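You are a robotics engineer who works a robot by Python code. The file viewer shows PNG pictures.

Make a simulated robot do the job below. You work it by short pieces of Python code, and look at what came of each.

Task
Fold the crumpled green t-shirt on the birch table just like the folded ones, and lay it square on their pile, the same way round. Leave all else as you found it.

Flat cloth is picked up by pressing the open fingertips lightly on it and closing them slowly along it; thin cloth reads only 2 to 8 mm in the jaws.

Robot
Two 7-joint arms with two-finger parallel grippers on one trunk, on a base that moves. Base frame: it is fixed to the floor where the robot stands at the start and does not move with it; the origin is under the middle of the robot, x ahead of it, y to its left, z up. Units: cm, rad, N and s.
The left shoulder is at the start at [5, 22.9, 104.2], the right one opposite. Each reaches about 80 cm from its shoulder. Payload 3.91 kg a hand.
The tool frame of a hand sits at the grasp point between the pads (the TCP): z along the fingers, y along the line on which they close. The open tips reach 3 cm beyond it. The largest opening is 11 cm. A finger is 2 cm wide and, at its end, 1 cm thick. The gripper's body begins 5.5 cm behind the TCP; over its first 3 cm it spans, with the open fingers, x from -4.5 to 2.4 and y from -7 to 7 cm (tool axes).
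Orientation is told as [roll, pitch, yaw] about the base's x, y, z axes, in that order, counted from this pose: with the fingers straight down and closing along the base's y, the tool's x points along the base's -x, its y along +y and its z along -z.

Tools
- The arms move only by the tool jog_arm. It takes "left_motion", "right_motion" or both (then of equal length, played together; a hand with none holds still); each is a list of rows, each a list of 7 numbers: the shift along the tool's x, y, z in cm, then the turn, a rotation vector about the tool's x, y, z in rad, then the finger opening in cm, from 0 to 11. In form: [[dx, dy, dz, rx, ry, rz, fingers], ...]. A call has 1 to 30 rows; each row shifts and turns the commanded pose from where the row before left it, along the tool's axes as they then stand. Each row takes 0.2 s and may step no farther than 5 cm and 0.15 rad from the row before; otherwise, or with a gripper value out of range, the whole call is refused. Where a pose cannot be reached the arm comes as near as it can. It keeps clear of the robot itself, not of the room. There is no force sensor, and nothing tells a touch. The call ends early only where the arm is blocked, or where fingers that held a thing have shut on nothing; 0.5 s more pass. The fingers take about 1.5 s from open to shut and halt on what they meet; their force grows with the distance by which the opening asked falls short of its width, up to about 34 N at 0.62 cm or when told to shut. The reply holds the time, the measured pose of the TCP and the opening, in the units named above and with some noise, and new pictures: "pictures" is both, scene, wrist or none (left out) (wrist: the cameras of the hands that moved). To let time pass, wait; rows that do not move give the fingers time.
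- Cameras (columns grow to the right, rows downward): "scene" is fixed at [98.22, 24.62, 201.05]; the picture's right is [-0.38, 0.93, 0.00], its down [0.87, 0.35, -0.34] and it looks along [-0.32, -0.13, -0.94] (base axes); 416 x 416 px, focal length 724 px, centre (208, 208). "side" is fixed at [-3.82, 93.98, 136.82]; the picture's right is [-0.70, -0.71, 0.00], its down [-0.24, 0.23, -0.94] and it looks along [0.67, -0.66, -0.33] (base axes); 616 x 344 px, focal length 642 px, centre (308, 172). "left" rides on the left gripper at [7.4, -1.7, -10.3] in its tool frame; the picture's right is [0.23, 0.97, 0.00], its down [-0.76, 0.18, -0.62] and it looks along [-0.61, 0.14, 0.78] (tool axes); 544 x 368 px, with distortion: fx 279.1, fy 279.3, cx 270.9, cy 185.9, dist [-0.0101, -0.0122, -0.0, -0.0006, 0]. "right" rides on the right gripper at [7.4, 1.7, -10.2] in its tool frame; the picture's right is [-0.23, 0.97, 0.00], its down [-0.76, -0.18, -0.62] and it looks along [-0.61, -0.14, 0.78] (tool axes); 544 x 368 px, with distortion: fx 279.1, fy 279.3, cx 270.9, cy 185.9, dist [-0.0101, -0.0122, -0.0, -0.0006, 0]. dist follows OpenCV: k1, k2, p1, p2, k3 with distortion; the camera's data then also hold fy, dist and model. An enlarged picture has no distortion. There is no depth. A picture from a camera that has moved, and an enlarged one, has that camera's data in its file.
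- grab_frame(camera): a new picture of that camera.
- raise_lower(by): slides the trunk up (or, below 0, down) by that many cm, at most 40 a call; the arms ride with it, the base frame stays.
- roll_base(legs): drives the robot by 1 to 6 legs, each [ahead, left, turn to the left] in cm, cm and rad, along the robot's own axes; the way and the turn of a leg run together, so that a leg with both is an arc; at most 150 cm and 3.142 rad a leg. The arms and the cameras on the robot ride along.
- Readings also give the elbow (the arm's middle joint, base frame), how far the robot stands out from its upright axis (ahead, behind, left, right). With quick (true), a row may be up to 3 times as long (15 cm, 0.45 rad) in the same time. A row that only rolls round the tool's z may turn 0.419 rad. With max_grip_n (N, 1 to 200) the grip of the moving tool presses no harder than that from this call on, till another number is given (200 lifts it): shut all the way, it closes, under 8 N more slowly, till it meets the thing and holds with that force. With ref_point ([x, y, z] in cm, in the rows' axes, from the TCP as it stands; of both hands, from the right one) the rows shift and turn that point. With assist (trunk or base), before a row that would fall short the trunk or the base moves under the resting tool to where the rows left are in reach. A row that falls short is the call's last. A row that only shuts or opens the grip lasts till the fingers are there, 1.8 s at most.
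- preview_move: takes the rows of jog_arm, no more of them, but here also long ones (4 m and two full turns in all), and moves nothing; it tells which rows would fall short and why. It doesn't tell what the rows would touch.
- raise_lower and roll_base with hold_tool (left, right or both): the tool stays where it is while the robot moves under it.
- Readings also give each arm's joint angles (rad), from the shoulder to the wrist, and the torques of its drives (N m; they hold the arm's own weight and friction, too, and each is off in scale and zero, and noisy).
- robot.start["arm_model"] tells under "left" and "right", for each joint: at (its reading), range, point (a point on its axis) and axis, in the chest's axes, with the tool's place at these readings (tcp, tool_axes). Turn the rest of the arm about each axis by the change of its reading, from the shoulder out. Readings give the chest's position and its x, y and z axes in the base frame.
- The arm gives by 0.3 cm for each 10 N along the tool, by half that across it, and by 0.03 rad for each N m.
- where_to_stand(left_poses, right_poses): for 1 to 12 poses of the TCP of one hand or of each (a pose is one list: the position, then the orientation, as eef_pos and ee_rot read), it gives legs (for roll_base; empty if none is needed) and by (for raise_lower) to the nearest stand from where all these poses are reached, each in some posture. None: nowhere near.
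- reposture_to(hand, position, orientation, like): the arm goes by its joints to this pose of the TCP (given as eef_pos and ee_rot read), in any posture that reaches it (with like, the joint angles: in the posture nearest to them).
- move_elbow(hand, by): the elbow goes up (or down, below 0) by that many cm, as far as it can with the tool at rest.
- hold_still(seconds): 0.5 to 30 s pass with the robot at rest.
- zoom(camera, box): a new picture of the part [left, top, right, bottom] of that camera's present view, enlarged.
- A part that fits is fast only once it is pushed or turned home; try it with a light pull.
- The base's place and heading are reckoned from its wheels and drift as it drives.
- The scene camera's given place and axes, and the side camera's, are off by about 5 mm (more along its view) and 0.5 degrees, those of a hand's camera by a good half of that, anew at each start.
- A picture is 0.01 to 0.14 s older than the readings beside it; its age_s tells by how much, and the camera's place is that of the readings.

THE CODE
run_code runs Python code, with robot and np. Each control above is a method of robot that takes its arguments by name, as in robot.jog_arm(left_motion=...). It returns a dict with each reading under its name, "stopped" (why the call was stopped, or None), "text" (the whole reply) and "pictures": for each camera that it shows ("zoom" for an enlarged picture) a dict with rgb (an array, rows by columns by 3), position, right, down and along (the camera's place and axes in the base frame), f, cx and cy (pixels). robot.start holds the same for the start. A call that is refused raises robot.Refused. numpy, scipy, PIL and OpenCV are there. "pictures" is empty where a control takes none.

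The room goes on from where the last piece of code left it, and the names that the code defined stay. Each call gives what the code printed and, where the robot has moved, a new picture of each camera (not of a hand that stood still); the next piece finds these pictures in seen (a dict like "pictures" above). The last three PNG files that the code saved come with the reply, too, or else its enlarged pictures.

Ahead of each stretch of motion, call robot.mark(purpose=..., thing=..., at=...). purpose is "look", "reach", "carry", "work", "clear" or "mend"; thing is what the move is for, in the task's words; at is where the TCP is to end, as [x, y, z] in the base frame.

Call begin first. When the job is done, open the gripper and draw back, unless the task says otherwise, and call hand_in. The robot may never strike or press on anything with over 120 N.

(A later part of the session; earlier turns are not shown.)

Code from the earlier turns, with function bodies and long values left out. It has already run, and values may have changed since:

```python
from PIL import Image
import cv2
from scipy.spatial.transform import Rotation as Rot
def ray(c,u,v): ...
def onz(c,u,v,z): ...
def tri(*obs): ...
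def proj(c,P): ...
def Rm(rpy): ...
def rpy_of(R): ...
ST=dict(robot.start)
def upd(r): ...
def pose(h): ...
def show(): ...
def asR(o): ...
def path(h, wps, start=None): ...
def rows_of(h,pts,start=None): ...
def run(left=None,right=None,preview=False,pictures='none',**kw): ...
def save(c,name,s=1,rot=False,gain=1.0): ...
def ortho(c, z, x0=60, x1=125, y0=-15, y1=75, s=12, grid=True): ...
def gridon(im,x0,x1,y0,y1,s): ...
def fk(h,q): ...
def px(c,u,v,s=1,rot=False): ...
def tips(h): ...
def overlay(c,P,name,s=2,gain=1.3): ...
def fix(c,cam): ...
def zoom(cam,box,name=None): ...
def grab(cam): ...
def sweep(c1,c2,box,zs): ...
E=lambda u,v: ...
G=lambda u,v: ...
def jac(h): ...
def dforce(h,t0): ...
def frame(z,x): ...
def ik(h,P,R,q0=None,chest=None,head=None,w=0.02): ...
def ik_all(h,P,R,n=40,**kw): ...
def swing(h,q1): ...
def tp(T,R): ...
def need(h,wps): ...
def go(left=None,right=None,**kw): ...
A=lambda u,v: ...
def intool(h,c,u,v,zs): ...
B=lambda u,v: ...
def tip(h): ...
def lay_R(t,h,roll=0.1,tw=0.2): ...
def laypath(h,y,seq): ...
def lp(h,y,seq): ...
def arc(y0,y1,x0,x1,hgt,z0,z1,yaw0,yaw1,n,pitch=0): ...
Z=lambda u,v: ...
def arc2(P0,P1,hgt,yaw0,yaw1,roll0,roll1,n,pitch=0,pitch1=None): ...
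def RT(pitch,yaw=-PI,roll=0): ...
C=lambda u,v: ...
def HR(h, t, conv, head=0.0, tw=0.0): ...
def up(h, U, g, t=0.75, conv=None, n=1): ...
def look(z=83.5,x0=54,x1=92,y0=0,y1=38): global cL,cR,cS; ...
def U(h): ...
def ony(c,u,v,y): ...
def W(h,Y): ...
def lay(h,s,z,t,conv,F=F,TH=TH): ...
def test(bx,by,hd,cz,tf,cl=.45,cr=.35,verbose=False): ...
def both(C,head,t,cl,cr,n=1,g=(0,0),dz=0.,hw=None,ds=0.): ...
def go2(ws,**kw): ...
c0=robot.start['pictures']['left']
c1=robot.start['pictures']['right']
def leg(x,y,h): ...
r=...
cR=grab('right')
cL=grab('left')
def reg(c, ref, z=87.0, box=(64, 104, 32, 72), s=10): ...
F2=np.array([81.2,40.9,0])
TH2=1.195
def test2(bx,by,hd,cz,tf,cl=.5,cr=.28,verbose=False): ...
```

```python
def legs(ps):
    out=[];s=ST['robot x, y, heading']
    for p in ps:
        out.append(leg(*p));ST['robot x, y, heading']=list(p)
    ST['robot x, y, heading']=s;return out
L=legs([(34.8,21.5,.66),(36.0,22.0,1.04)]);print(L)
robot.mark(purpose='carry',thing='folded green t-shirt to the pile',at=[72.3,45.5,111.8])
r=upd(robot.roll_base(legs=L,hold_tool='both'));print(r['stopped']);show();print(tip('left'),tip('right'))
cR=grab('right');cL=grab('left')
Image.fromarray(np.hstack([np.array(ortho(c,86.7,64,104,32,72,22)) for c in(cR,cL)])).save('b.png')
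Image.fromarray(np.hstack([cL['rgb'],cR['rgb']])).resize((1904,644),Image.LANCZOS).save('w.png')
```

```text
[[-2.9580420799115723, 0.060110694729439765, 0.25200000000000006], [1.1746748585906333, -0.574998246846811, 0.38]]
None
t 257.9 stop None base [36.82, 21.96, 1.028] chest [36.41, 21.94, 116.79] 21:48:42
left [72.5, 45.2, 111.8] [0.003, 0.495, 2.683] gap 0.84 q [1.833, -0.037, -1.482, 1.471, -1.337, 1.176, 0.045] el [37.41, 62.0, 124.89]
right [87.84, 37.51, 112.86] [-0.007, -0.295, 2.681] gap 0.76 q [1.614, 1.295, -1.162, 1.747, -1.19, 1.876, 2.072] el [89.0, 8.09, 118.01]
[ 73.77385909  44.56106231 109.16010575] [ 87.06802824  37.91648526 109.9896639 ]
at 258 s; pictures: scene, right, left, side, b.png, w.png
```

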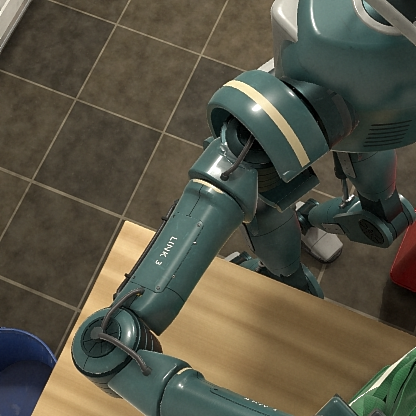

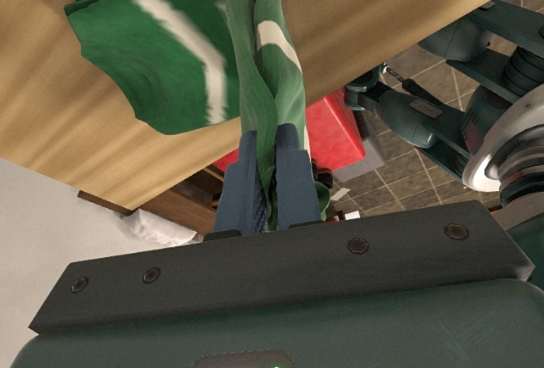

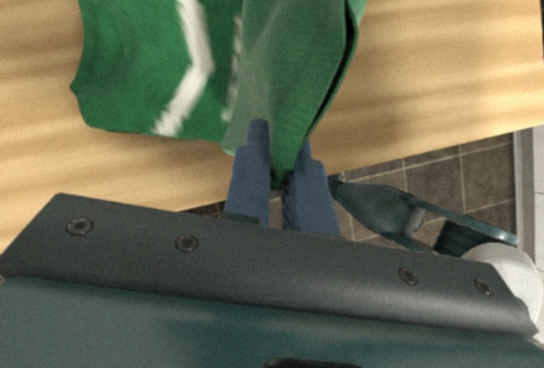

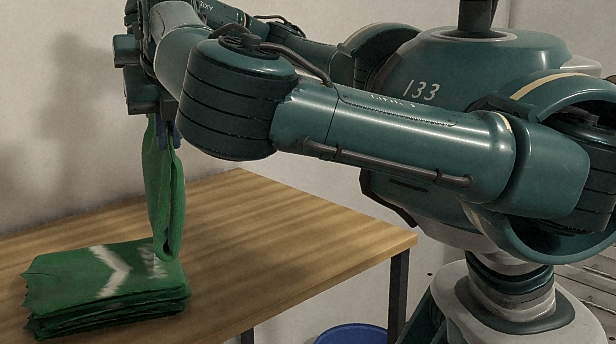

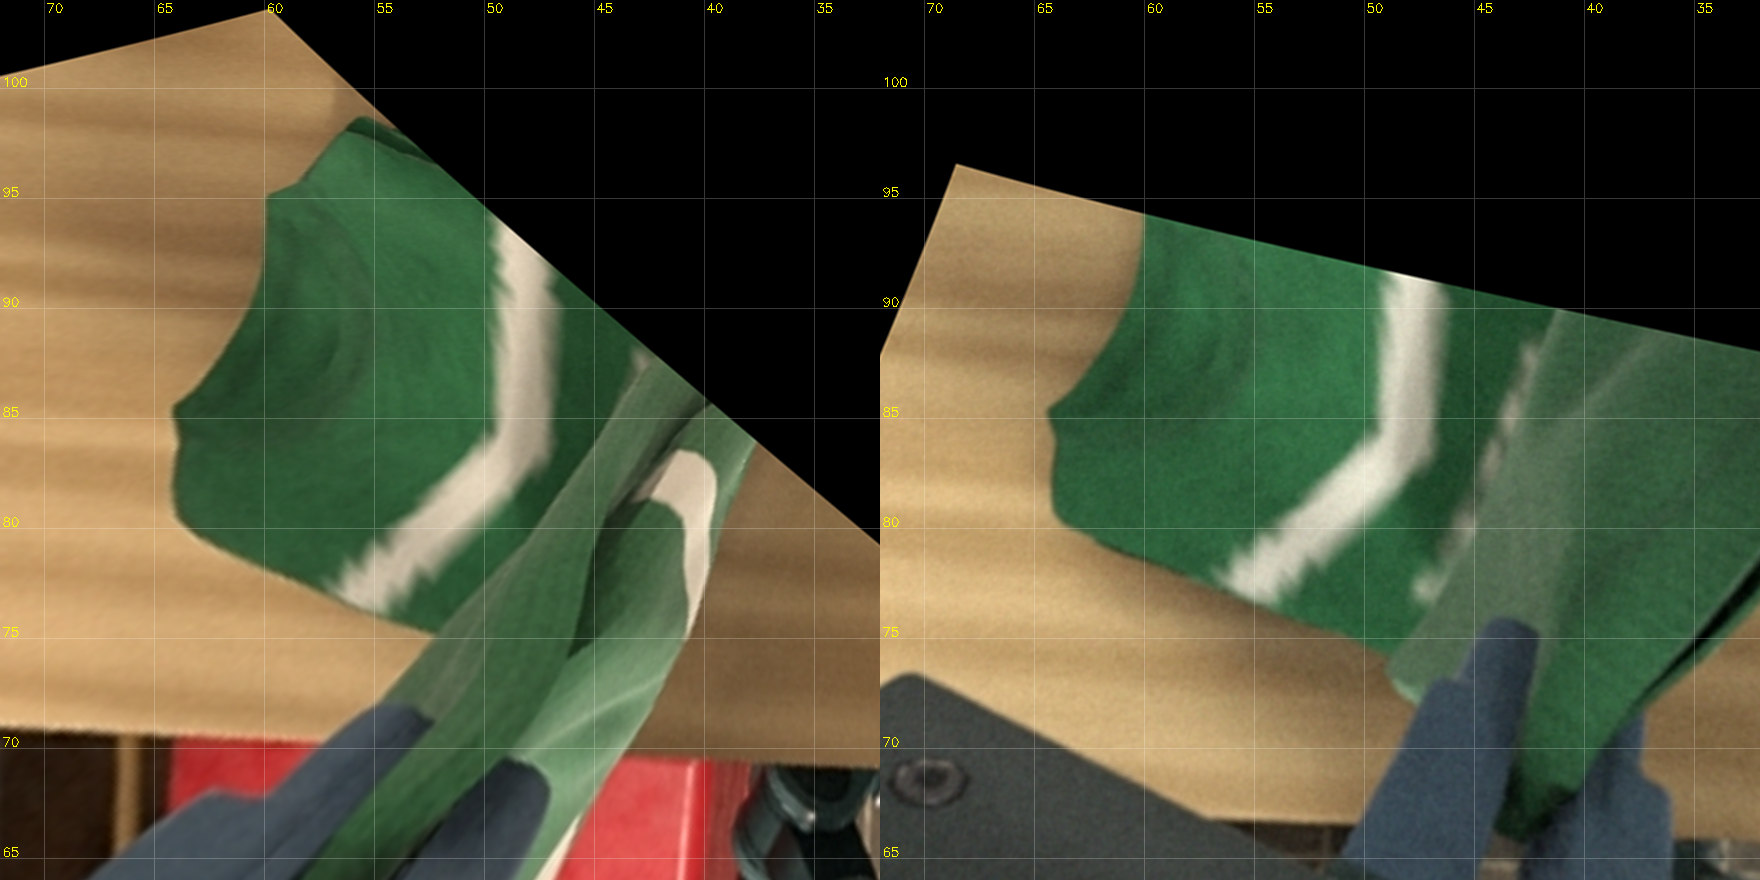

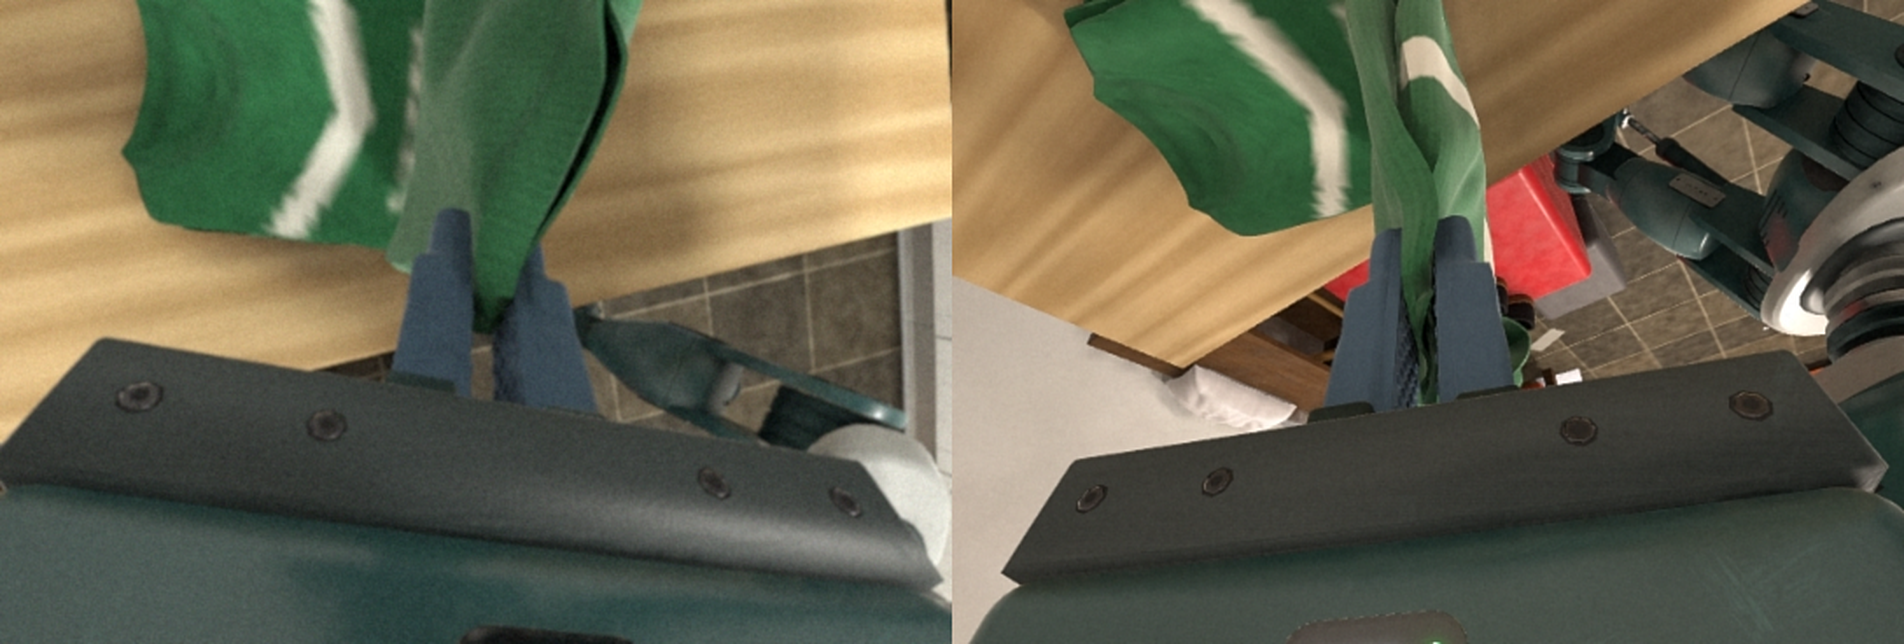

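```python
F=np.array([81.35,40.85,0]);TH=1.175
u_=np.array([np.cos(TH),np.sin(TH),0]);v_=np.array([-np.sin(TH),np.cos(TH),0])
def refr(c):
    c=dict(c);Rz=Rot.from_euler('z',DH).as_matrix()
    c['position']=Rz@(np.array(c['position'])-PIV)+PIV+DSH
    for k in('right','down','along'): c[k]=Rz@np.array(c[k])
    return c
DH=-0.025;PIV=np.array([85,53,0.]);DSH=np.array([1.8,-1.9,0])
zs=refr(zoom('side',[10,110,230,344]))
P=np.array([[85.4,64.3,86.2],[95.1,59.9,86.2],[80.5,63.9,86.5],[98.1,56.4,86.5],[83.3,47.0,86.8],tip('left'),tip('right')])
overlay(zs,P,'a.png',2.6,1.5);print(zs['rgb'].shape)
zc=refr(zoom('scene',[300,330,416,416]));overlay(zc,np.array([F+9.5*v_+[0,0,86.5],F+[0,0,86.5]]),'b.png',2,1.5)
```

```text
(344, 616, 3)
at 258 s; pictures: a.png, b.png
```

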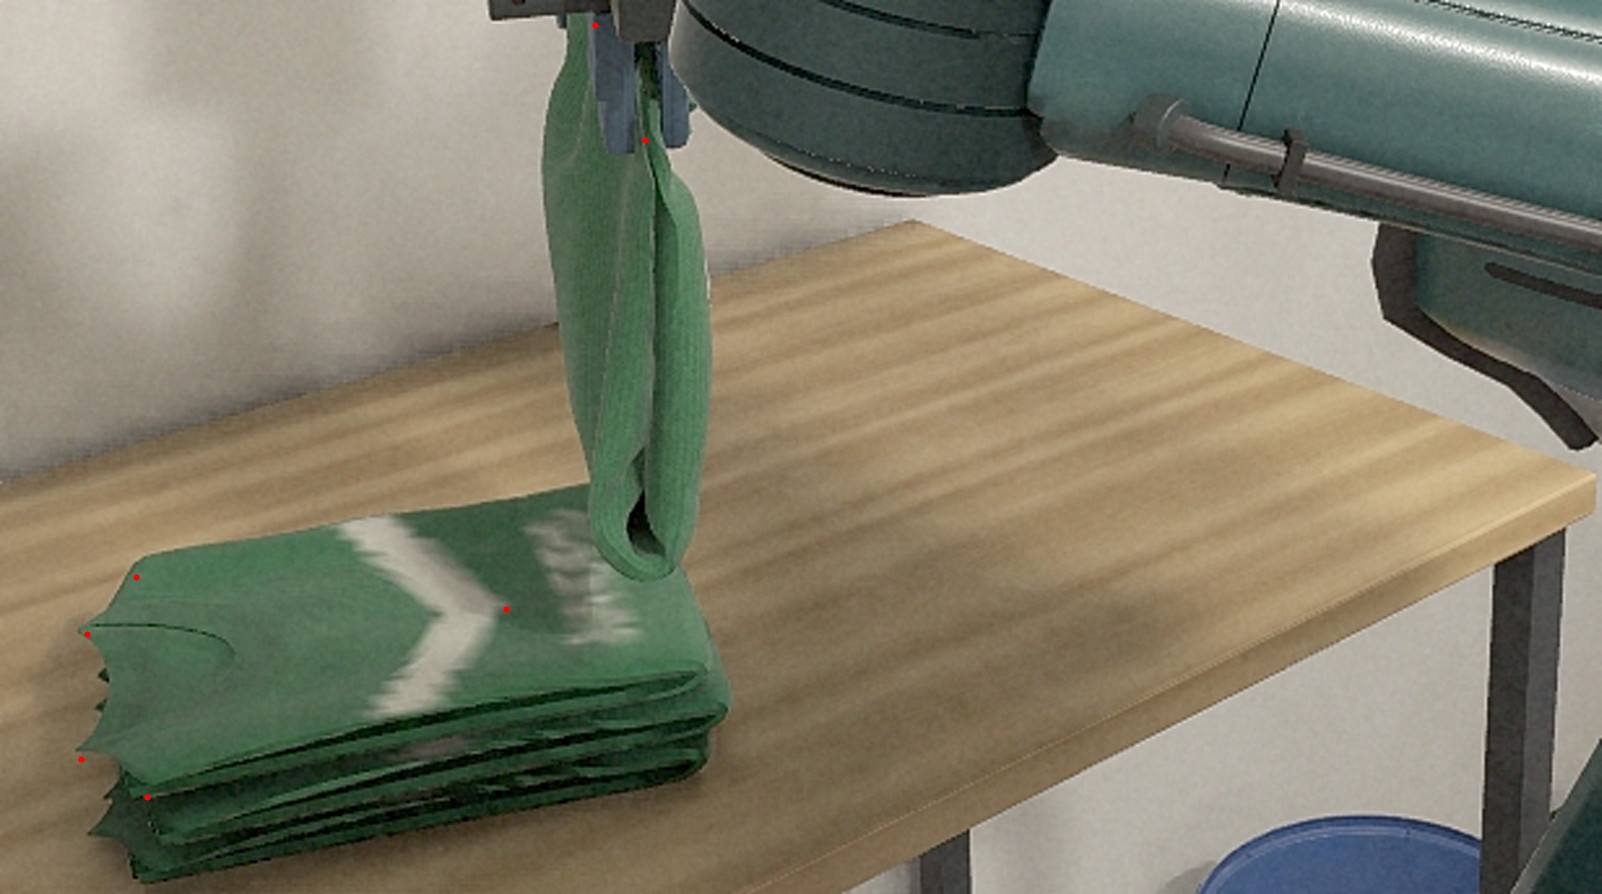

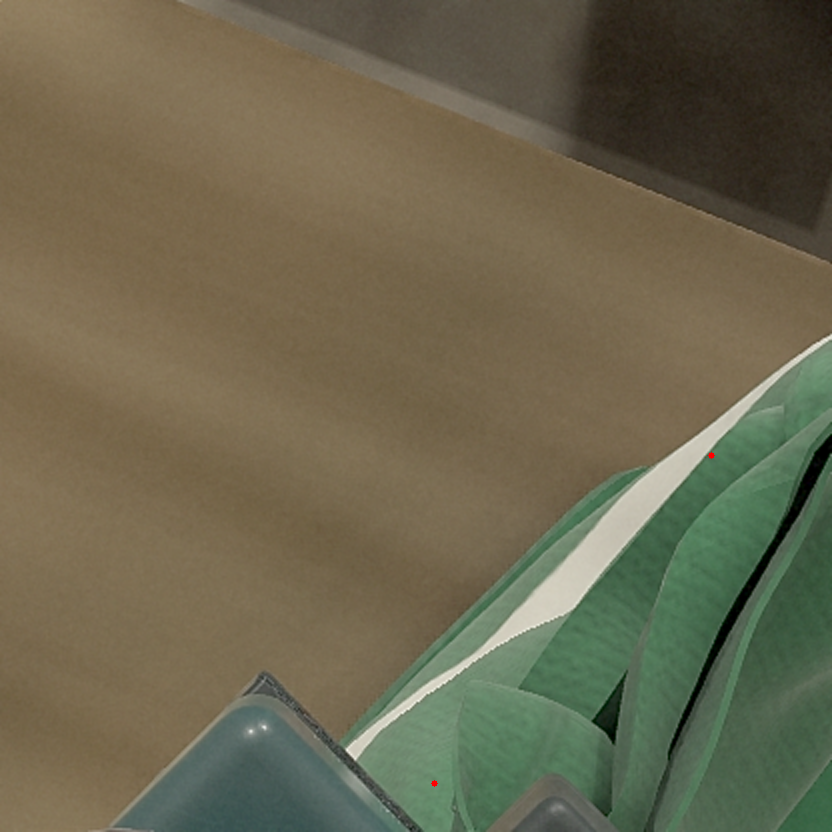

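```python
def onv(c,u,v,vv):
    o,d=ray(c,u,v);k=(vv-(o-F)@v_)/(d@v_);p=o+k*d;return np.array([(p-F)@u_,vv,p[2]]).round(2)
def sv(p): return np.array([(p-F)@u_,(p-F)@v_,p[2]]).round(2)
print('tips',sv(tip('left')),sv(tip('right')))
for nm,(a,b),vv in(('bottom',(645,580),10.6),('loop+u',(592,520),10.6),('loop-u',(697,510),10.6),('pile fold L',(706,668),9.5),('pile top L mid',(420,722),9.5),('pile sh L',(145,783),9.5),('pile text',(600,678),9.5)):
    print(nm,onv(zs,a/2.6,b/2.6,vv))
def LW(s,z,t,cl=.5,cr=.28,n=1,g=(0,0),dz=0.,ds=0.,dv=.25):
    return both(F+s*u_+dv*v_+[0,0,z],TH,t,cl,cr,n,g,dz,None,ds)
for tf in(-.3,-.22,-.15):
    ws=[LW(.4,105.3,-.12,n=3,dz=.7),LW(5.5,103.6,-.2,n=2,dz=.65,ds=.2),LW(11,99.5,-.25,.53,.25,n=2,dz=.5,ds=.5),LW(14.8,94.5,tf,.55,.22,n=2,dz=.25,ds=.65),LW(16.8,90,tf,.55,.22,n=2,ds=.7)]
    print(tf);go2(ws,preview=True)
```

```text
tips [  0.5    8.42 109.16] [ -0.5   -6.41 109.99]
bottom [ 2.22 10.6  92.11]
loop+u [ 4.04 10.6  95.05]
loop-u [1.00e-02 1.06e+01 9.47e+01]
pile fold L [-0.11  9.5  87.15]
pile top L mid [11.04  9.5  87.28]
pile sh L [20.95  9.5  87.02]
pile text [ 4.1   9.5  87.64]
-0.3
left hand would fall short: row 11 (row 11: joint 2 at its end (1 is at the shoulder); short by 0.9 cm and 0.0 rad; the last pose is in reach with the trunk moved by -5.0 cm; with assist the robot looks for a place from which the rows are in reach)
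right hand would fall short: row 11 (row 11: joint 4 at its end (1 is at the shoulder); short by 0.4 cm and 0.0 rad; the last pose is in reach with the trunk moved by -5.0 cm; with assist the robot looks for a place from which the rows are in reach)
-0.22
every row is in reach
-0.15
every row is in reach
at 258 s; pictures: scene, side
```

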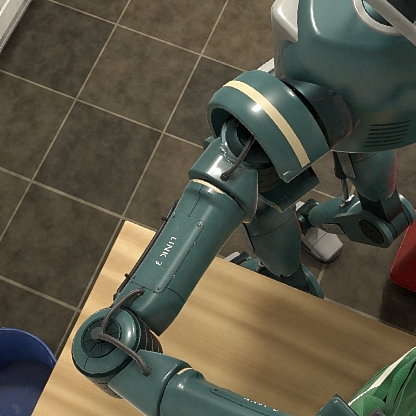

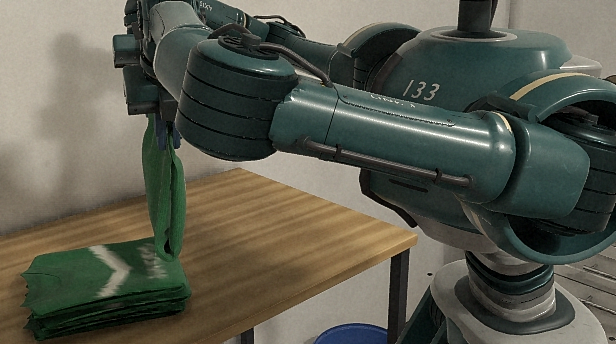

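```python
robot.mark(purpose='carry',thing='folded green t-shirt onto the pile',at=[78.5,59.5,92.5])
r=upd(robot.raise_lower(by=-3));print(r['stopped'])
wsA=[LW(-0.4,105.8,-.1,n=3,dz=.7,ds=.4),LW(-0.2,104.6,-.13,n=2,dz=.7,ds=.4),LW(4.5,103.4,-.2,n=4,dz=.65,ds=.4)]
wsB=[LW(10.5,99.3,-.27,.53,.25,n=4,dz=.5,ds=.5),LW(14.3,94.5,-.27,.55,.22,n=3,dz=.25,ds=.65),LW(16.5,90,-.27,.55,.22,n=3,ds=.7)]
go2(wsA+wsB,preview=True)
r=go2(wsA);show()
def lookp(z=88.5,pts=None):
    global zs,cL,cR
    print('tips',sv(tip('left')),sv(tip('right')))
    zs=refr(zoom('side',[0,200,230,344]));save(zs,'s.png',2.4,gain=1.5)
    cR=grab('right');cL=grab('left')
    Image.fromarray(np.hstack([cL['rgb'],cR['rgb']])).resize((1904,644),Image.LANCZOS).save('w.png')
lookp()
```

```text
None
every row is in reach
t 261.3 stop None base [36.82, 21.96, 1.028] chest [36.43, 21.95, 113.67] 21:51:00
left [74.76, 48.78, 105.66] [0.229, 0.494, 2.854] gap 0.84 q [1.705, -0.066, -1.473, 1.244, -1.23, 1.213, -0.08] el [38.53, 62.1, 118.0]
right [90.76, 42.55, 106.58] [0.211, -0.272, 2.686] gap 0.76 q [1.724, 1.04, -1.447, 1.381, -1.203, 1.957, 1.916] el [89.48, 15.91, 116.59]
tips [  4.25   7.69 103.09] [  4.62  -7.2  103.75]
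at 262 s; pictures: scene, right, left, side, s.png, w.png
```

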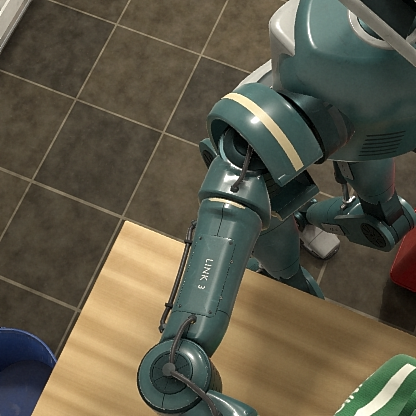

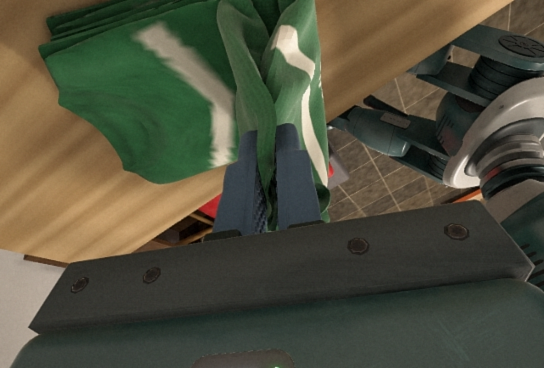

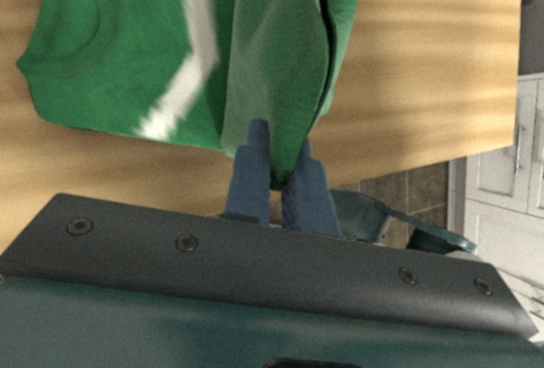

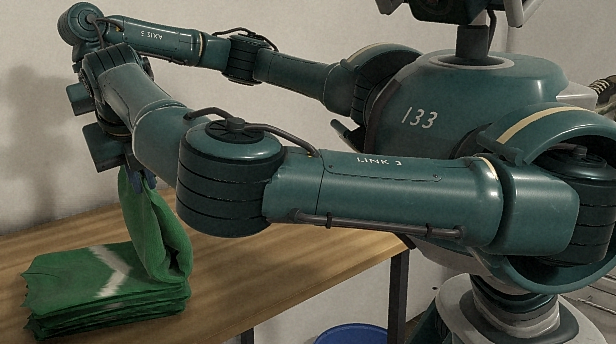

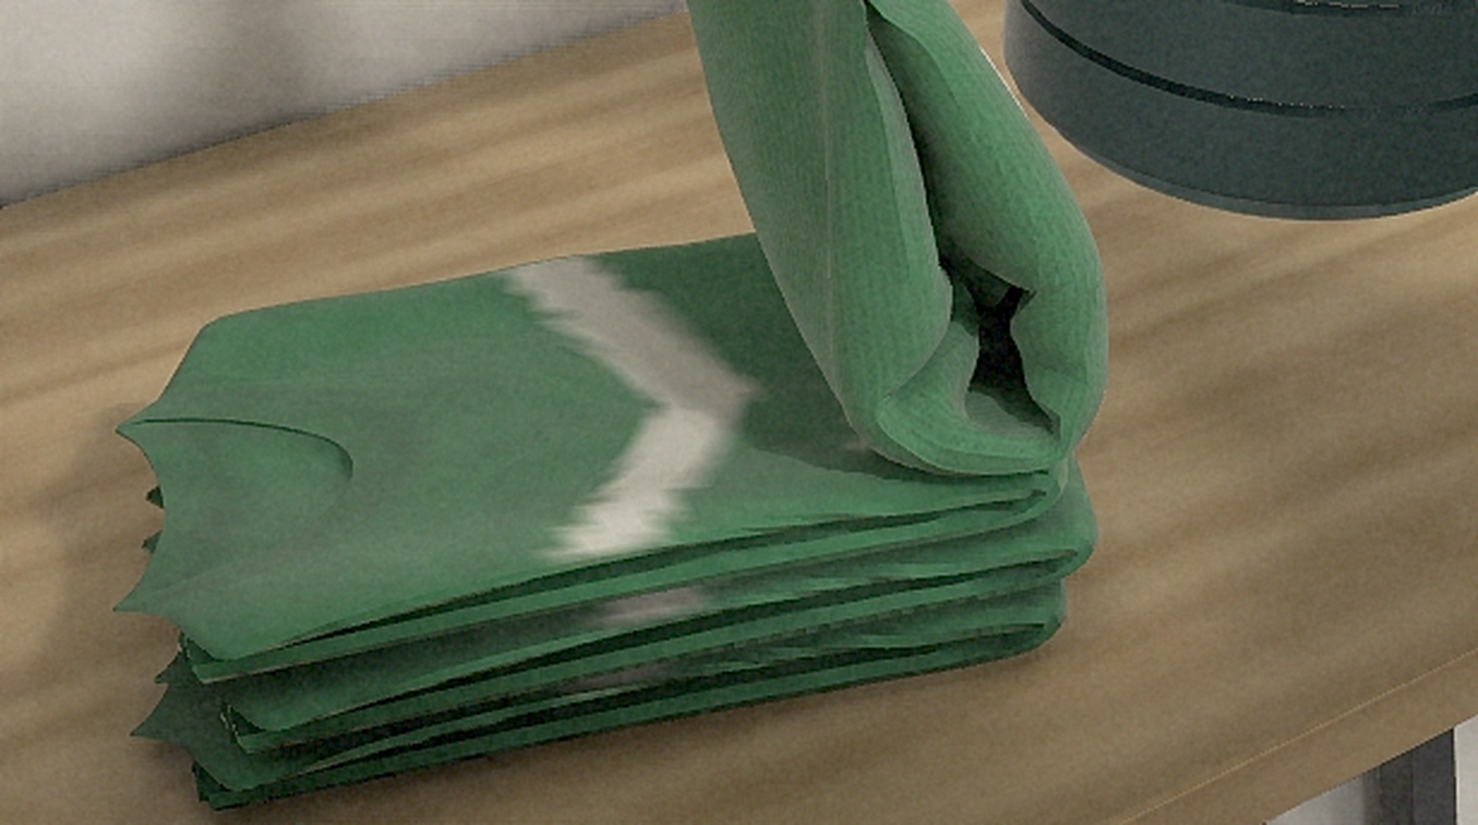

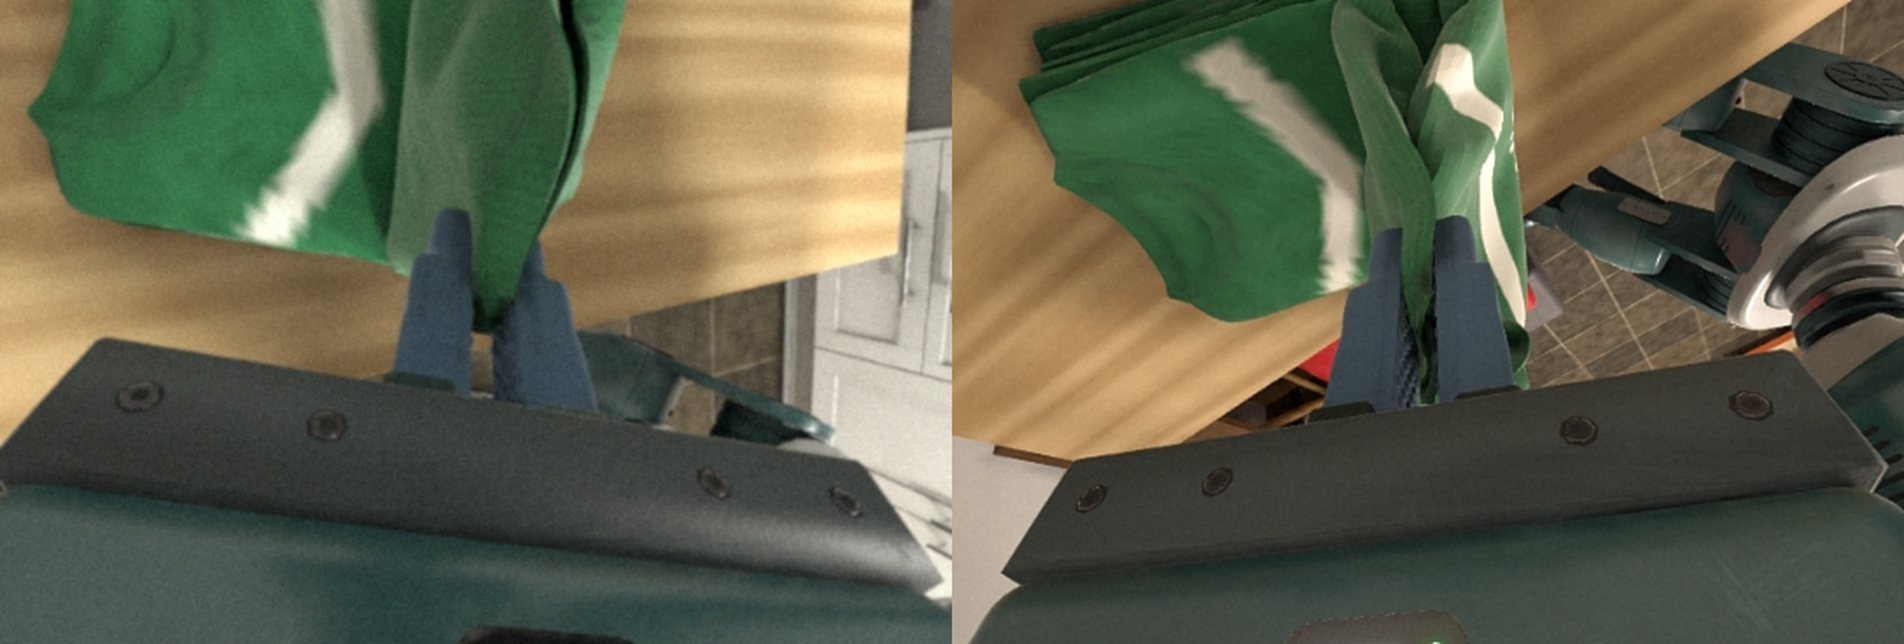

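```python
robot.mark(purpose='carry',thing='folded green t-shirt onto the pile',at=[78.5,59.5,93.5])
wsB=[LW(8.2,102.0,-.25,.52,.26,n=3,dz=.6,ds=.45),LW(11.6,99.4,-.27,.53,.25,n=3,dz=.5,ds=.5),LW(14.8,95,-.27,.55,.22,n=3,dz=.25,ds=.65),LW(16.3,91.3,-.27,.55,.22,n=3,ds=.7)]
go2(wsB,preview=True)
r=go2(wsB);show();lookp()
zc=refr(zoom('scene',[300,330,416,416]));overlay(zc,np.array([F+9.5*v_+[0,0,88.5],F+[0,0,88.5]]),'b.png',1.5,1.5)
```

```text
every row is in reach
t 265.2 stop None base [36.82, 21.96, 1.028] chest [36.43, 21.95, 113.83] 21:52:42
left [79.18, 59.79, 93.79] [0.309, 0.525, 2.902] gap 0.84 q [1.459, -0.286, -1.466, 0.471, -1.19, 1.272, -0.693] el [43.4, 57.39, 110.8]
right [95.25, 53.87, 94.17] [0.274, -0.216, 2.691] gap 0.76 q [1.566, 0.503, -1.672, 0.525, -1.29, 1.805, 1.489] el [84.4, 31.81, 113.5]
tips [15.96  7.75 91.32] [16.6  -7.14 91.35]
at 266 s; pictures: scene, right, left, side, s.png, w.png, b.png
```

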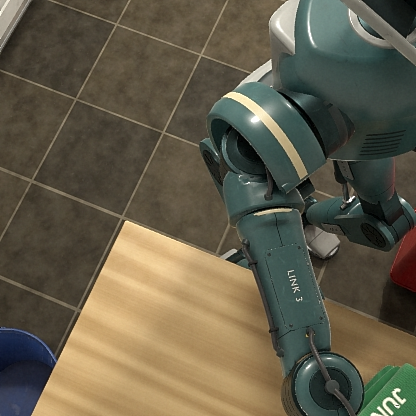

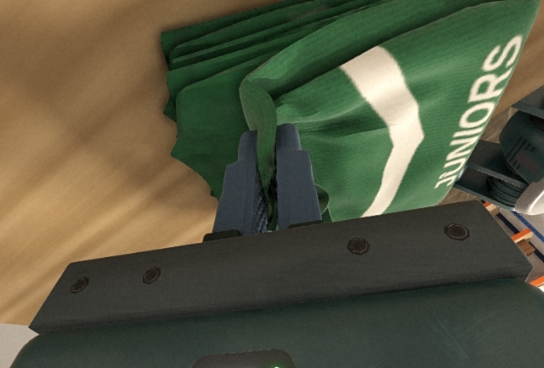

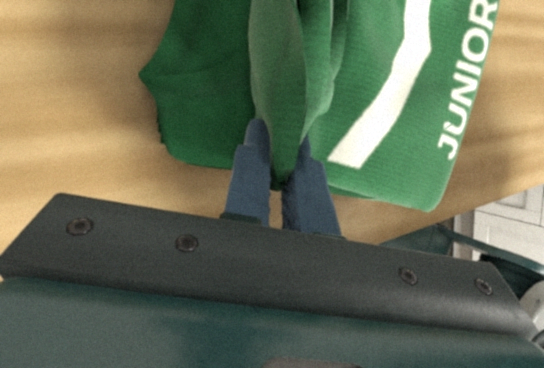

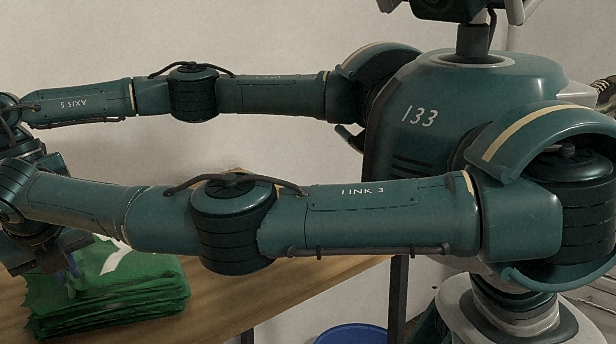

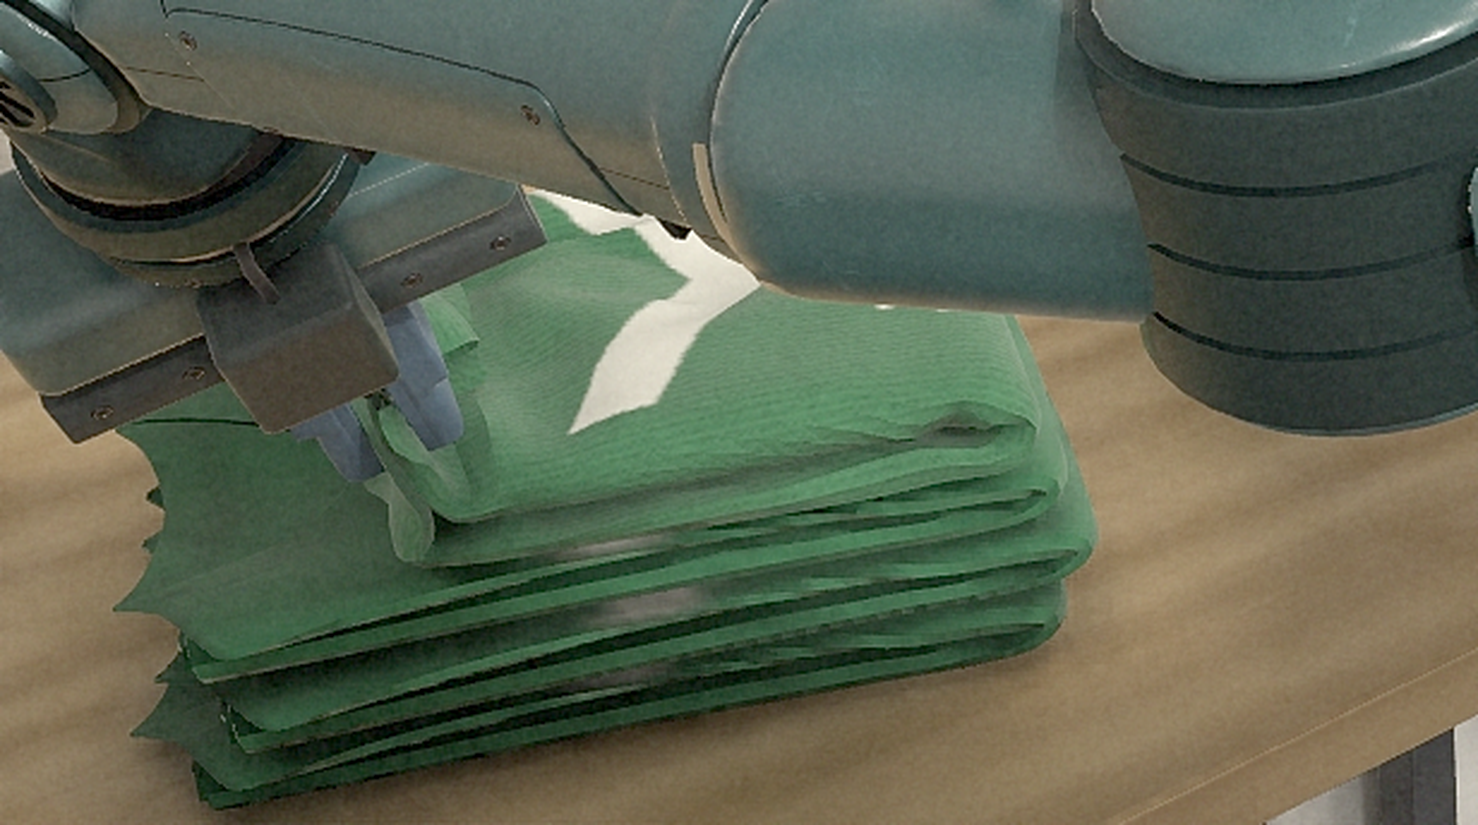

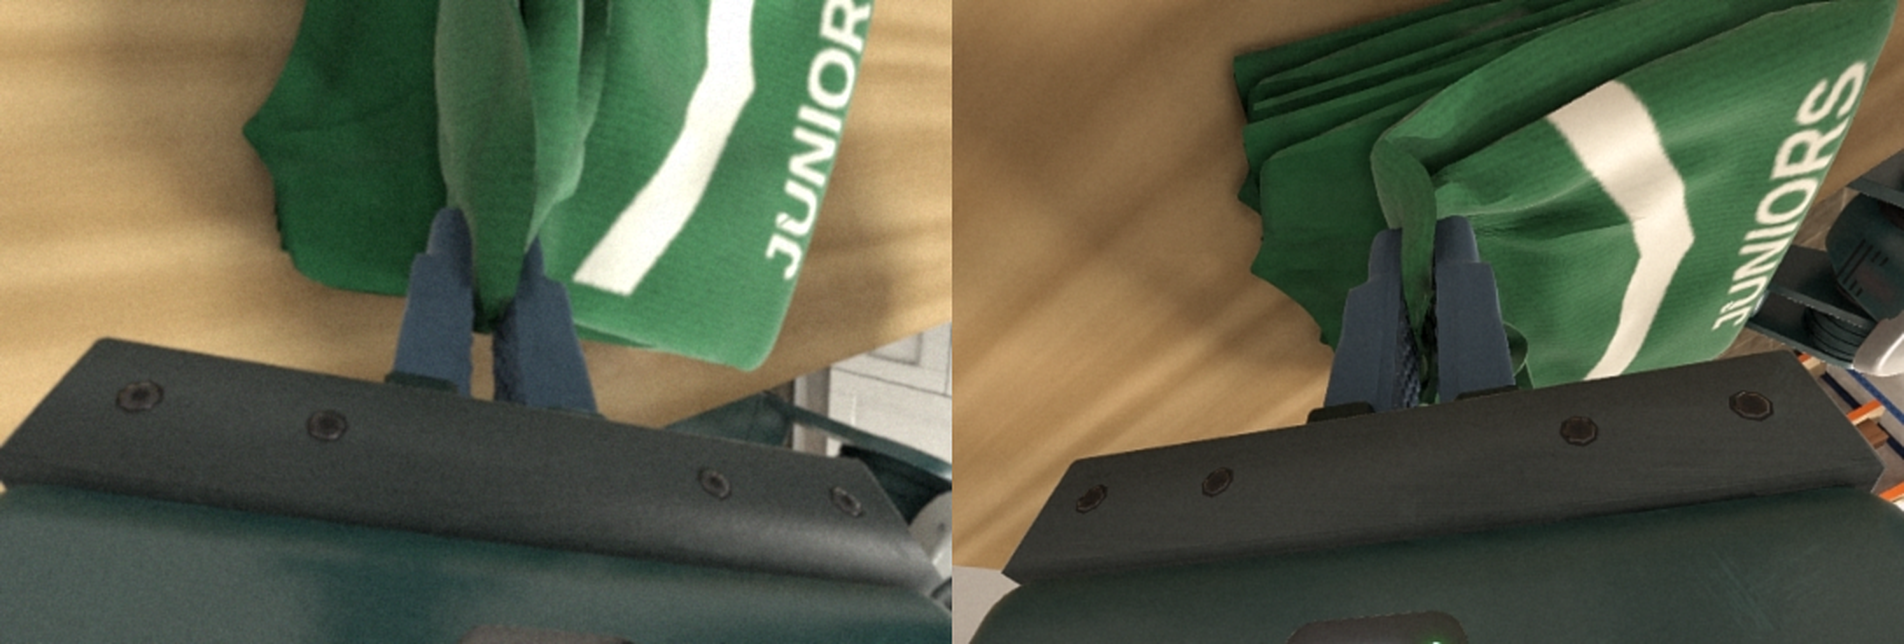

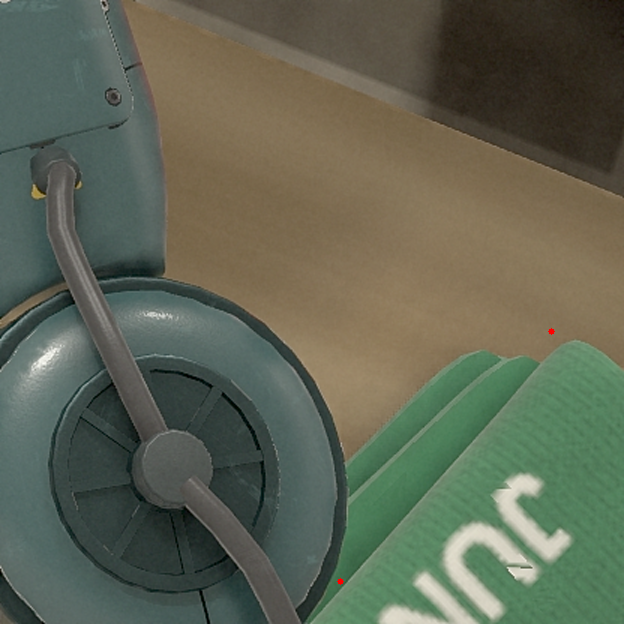

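```python
def orthop(c,z,s0=-5,s1=29,w=15,k=24):
    # pile axes: collar up, +v to the left
    ss=s1-(np.arange(int((s1-s0)*k))+.5)/k;vs=w-(np.arange(int(2*w*k))+.5)/k
    S,V=np.meshgrid(ss,vs,indexing='ij');P=F+S.reshape(-1,1)*u_+V.reshape(-1,1)*v_+[0,0,z]
    uv=proj(c,P);D=P-c['position'];zc=D@c['along'];uv[(zc<1)|(np.linalg.norm(D,axis=1)>zc*1.8)]=-10
    uv=uv.astype(np.float32).reshape(*S.shape,2);im=cv2.remap(np.ascontiguousarray(c['rgb']),uv[...,0],uv[...,1],cv2.INTER_CUBIC)
    im=(255*(im/255.)**(1/1.3)).astype(np.uint8)
    q=lambda s,v:(int((w-v)*k),int((s1-s)*k))
    cv2.polylines(im,[np.array([q(0,9.5),q(20.9,9.5),q(23.1,5.3),q(23.1,-5.3),q(20.9,-9.5),q(0,-9.5)])],True,(255,60,60),1)
    return im
print(sv(cL['position']),sv(cR['position']))
Image.fromarray(np.hstack([orthop(cL,89.3),orthop(cR,89.3)])).save('a.png')
wsC=[LW(16.6,91.0,-.27,.55,.22,n=2,ds=.7,g=(2,2)),LW(16.9,91.2,-.25,.55,.22,n=6,ds=.7,g=(9,9))]
wsD=[LW(17.4,95,-.2,.55,.22,n=3,ds=.7,g=(9,9)),LW(16,102,-.08,.55,.22,n=3,ds=.7,g=(9,9))]
go2(wsC+wsD,preview=True)
```

```text
[ 21.56   8.36 105.53] [ 18.   -17.23 102.76]
every row is in reach
at 266 s; pictures: scene, side, a.png
```

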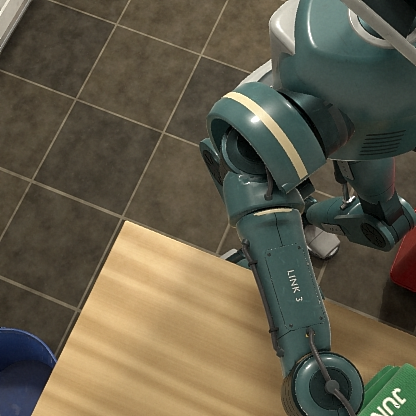

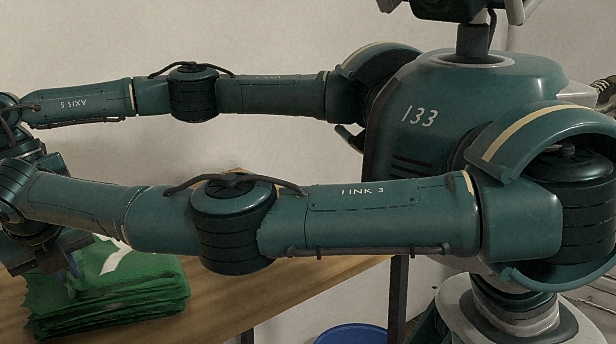

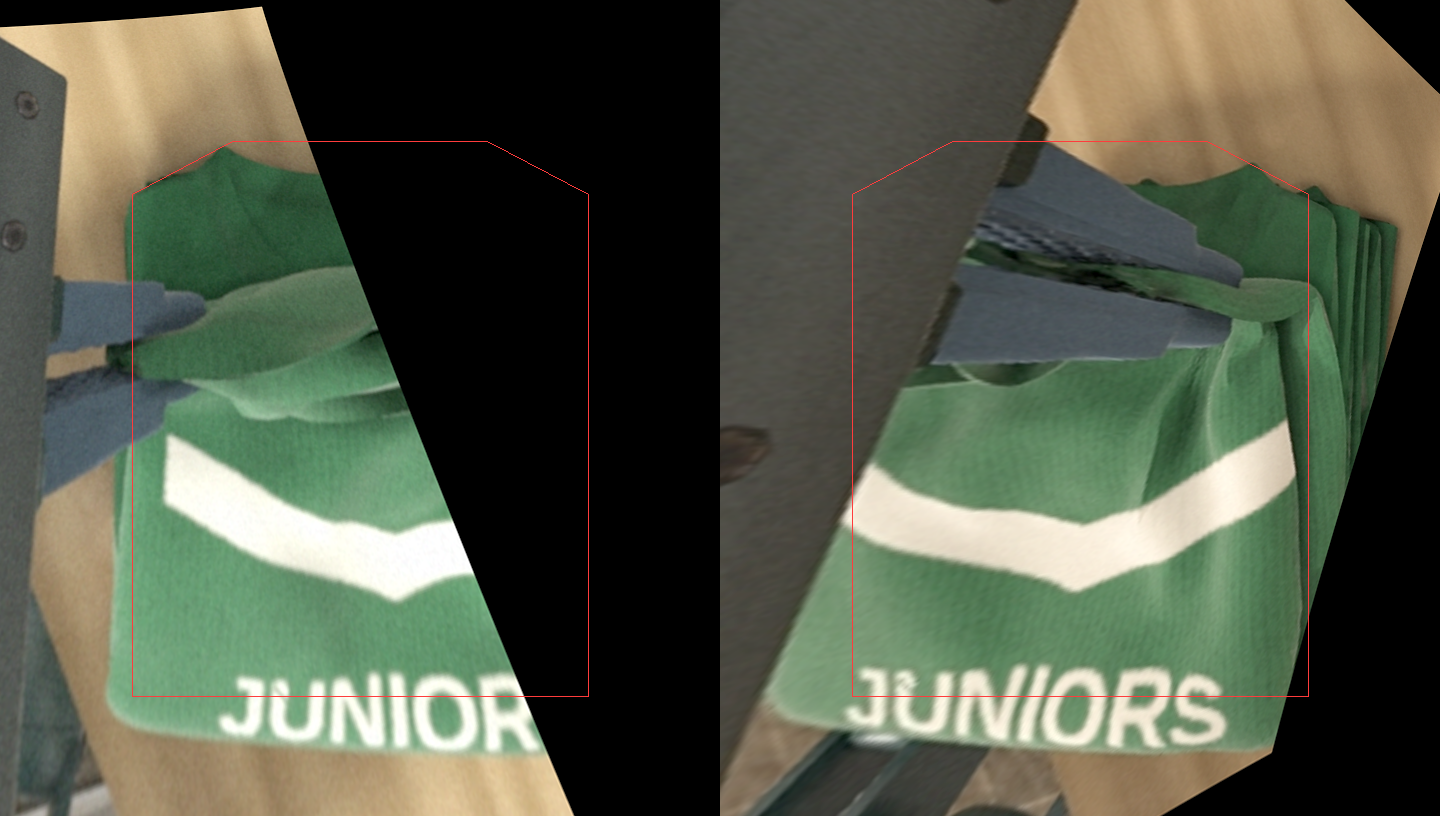

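```python
robot.mark(purpose='clear',thing='folded green t-shirt',at=[79.3,60.3,98])
r=go2(wsC+wsD[:1]);show();lookp()
Image.fromarray(np.hstack([orthop(cL,89.3),orthop(cR,89.3)])).save('a.png')
```

```text
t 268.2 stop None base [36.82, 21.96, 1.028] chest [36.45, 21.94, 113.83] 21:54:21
left [79.59, 60.58, 97.54] [0.239, 0.537, 2.873] gap 9.01 q [1.531, -0.264, -1.463, 0.52, -1.203, 1.272, -0.653] el [43.09, 58.1, 112.92]
right [95.64, 54.8, 97.83] [0.208, -0.211, 2.695] gap 9.01 q [1.632, 0.518, -1.656, 0.56, -1.297, 1.806, 1.52] el [84.7, 31.3, 115.4]
tips [17.01  7.66 95.04] [17.79 -7.16 94.96]
at 268 s; pictures: scene, right, left, side, s.png, w.png, a.png
```

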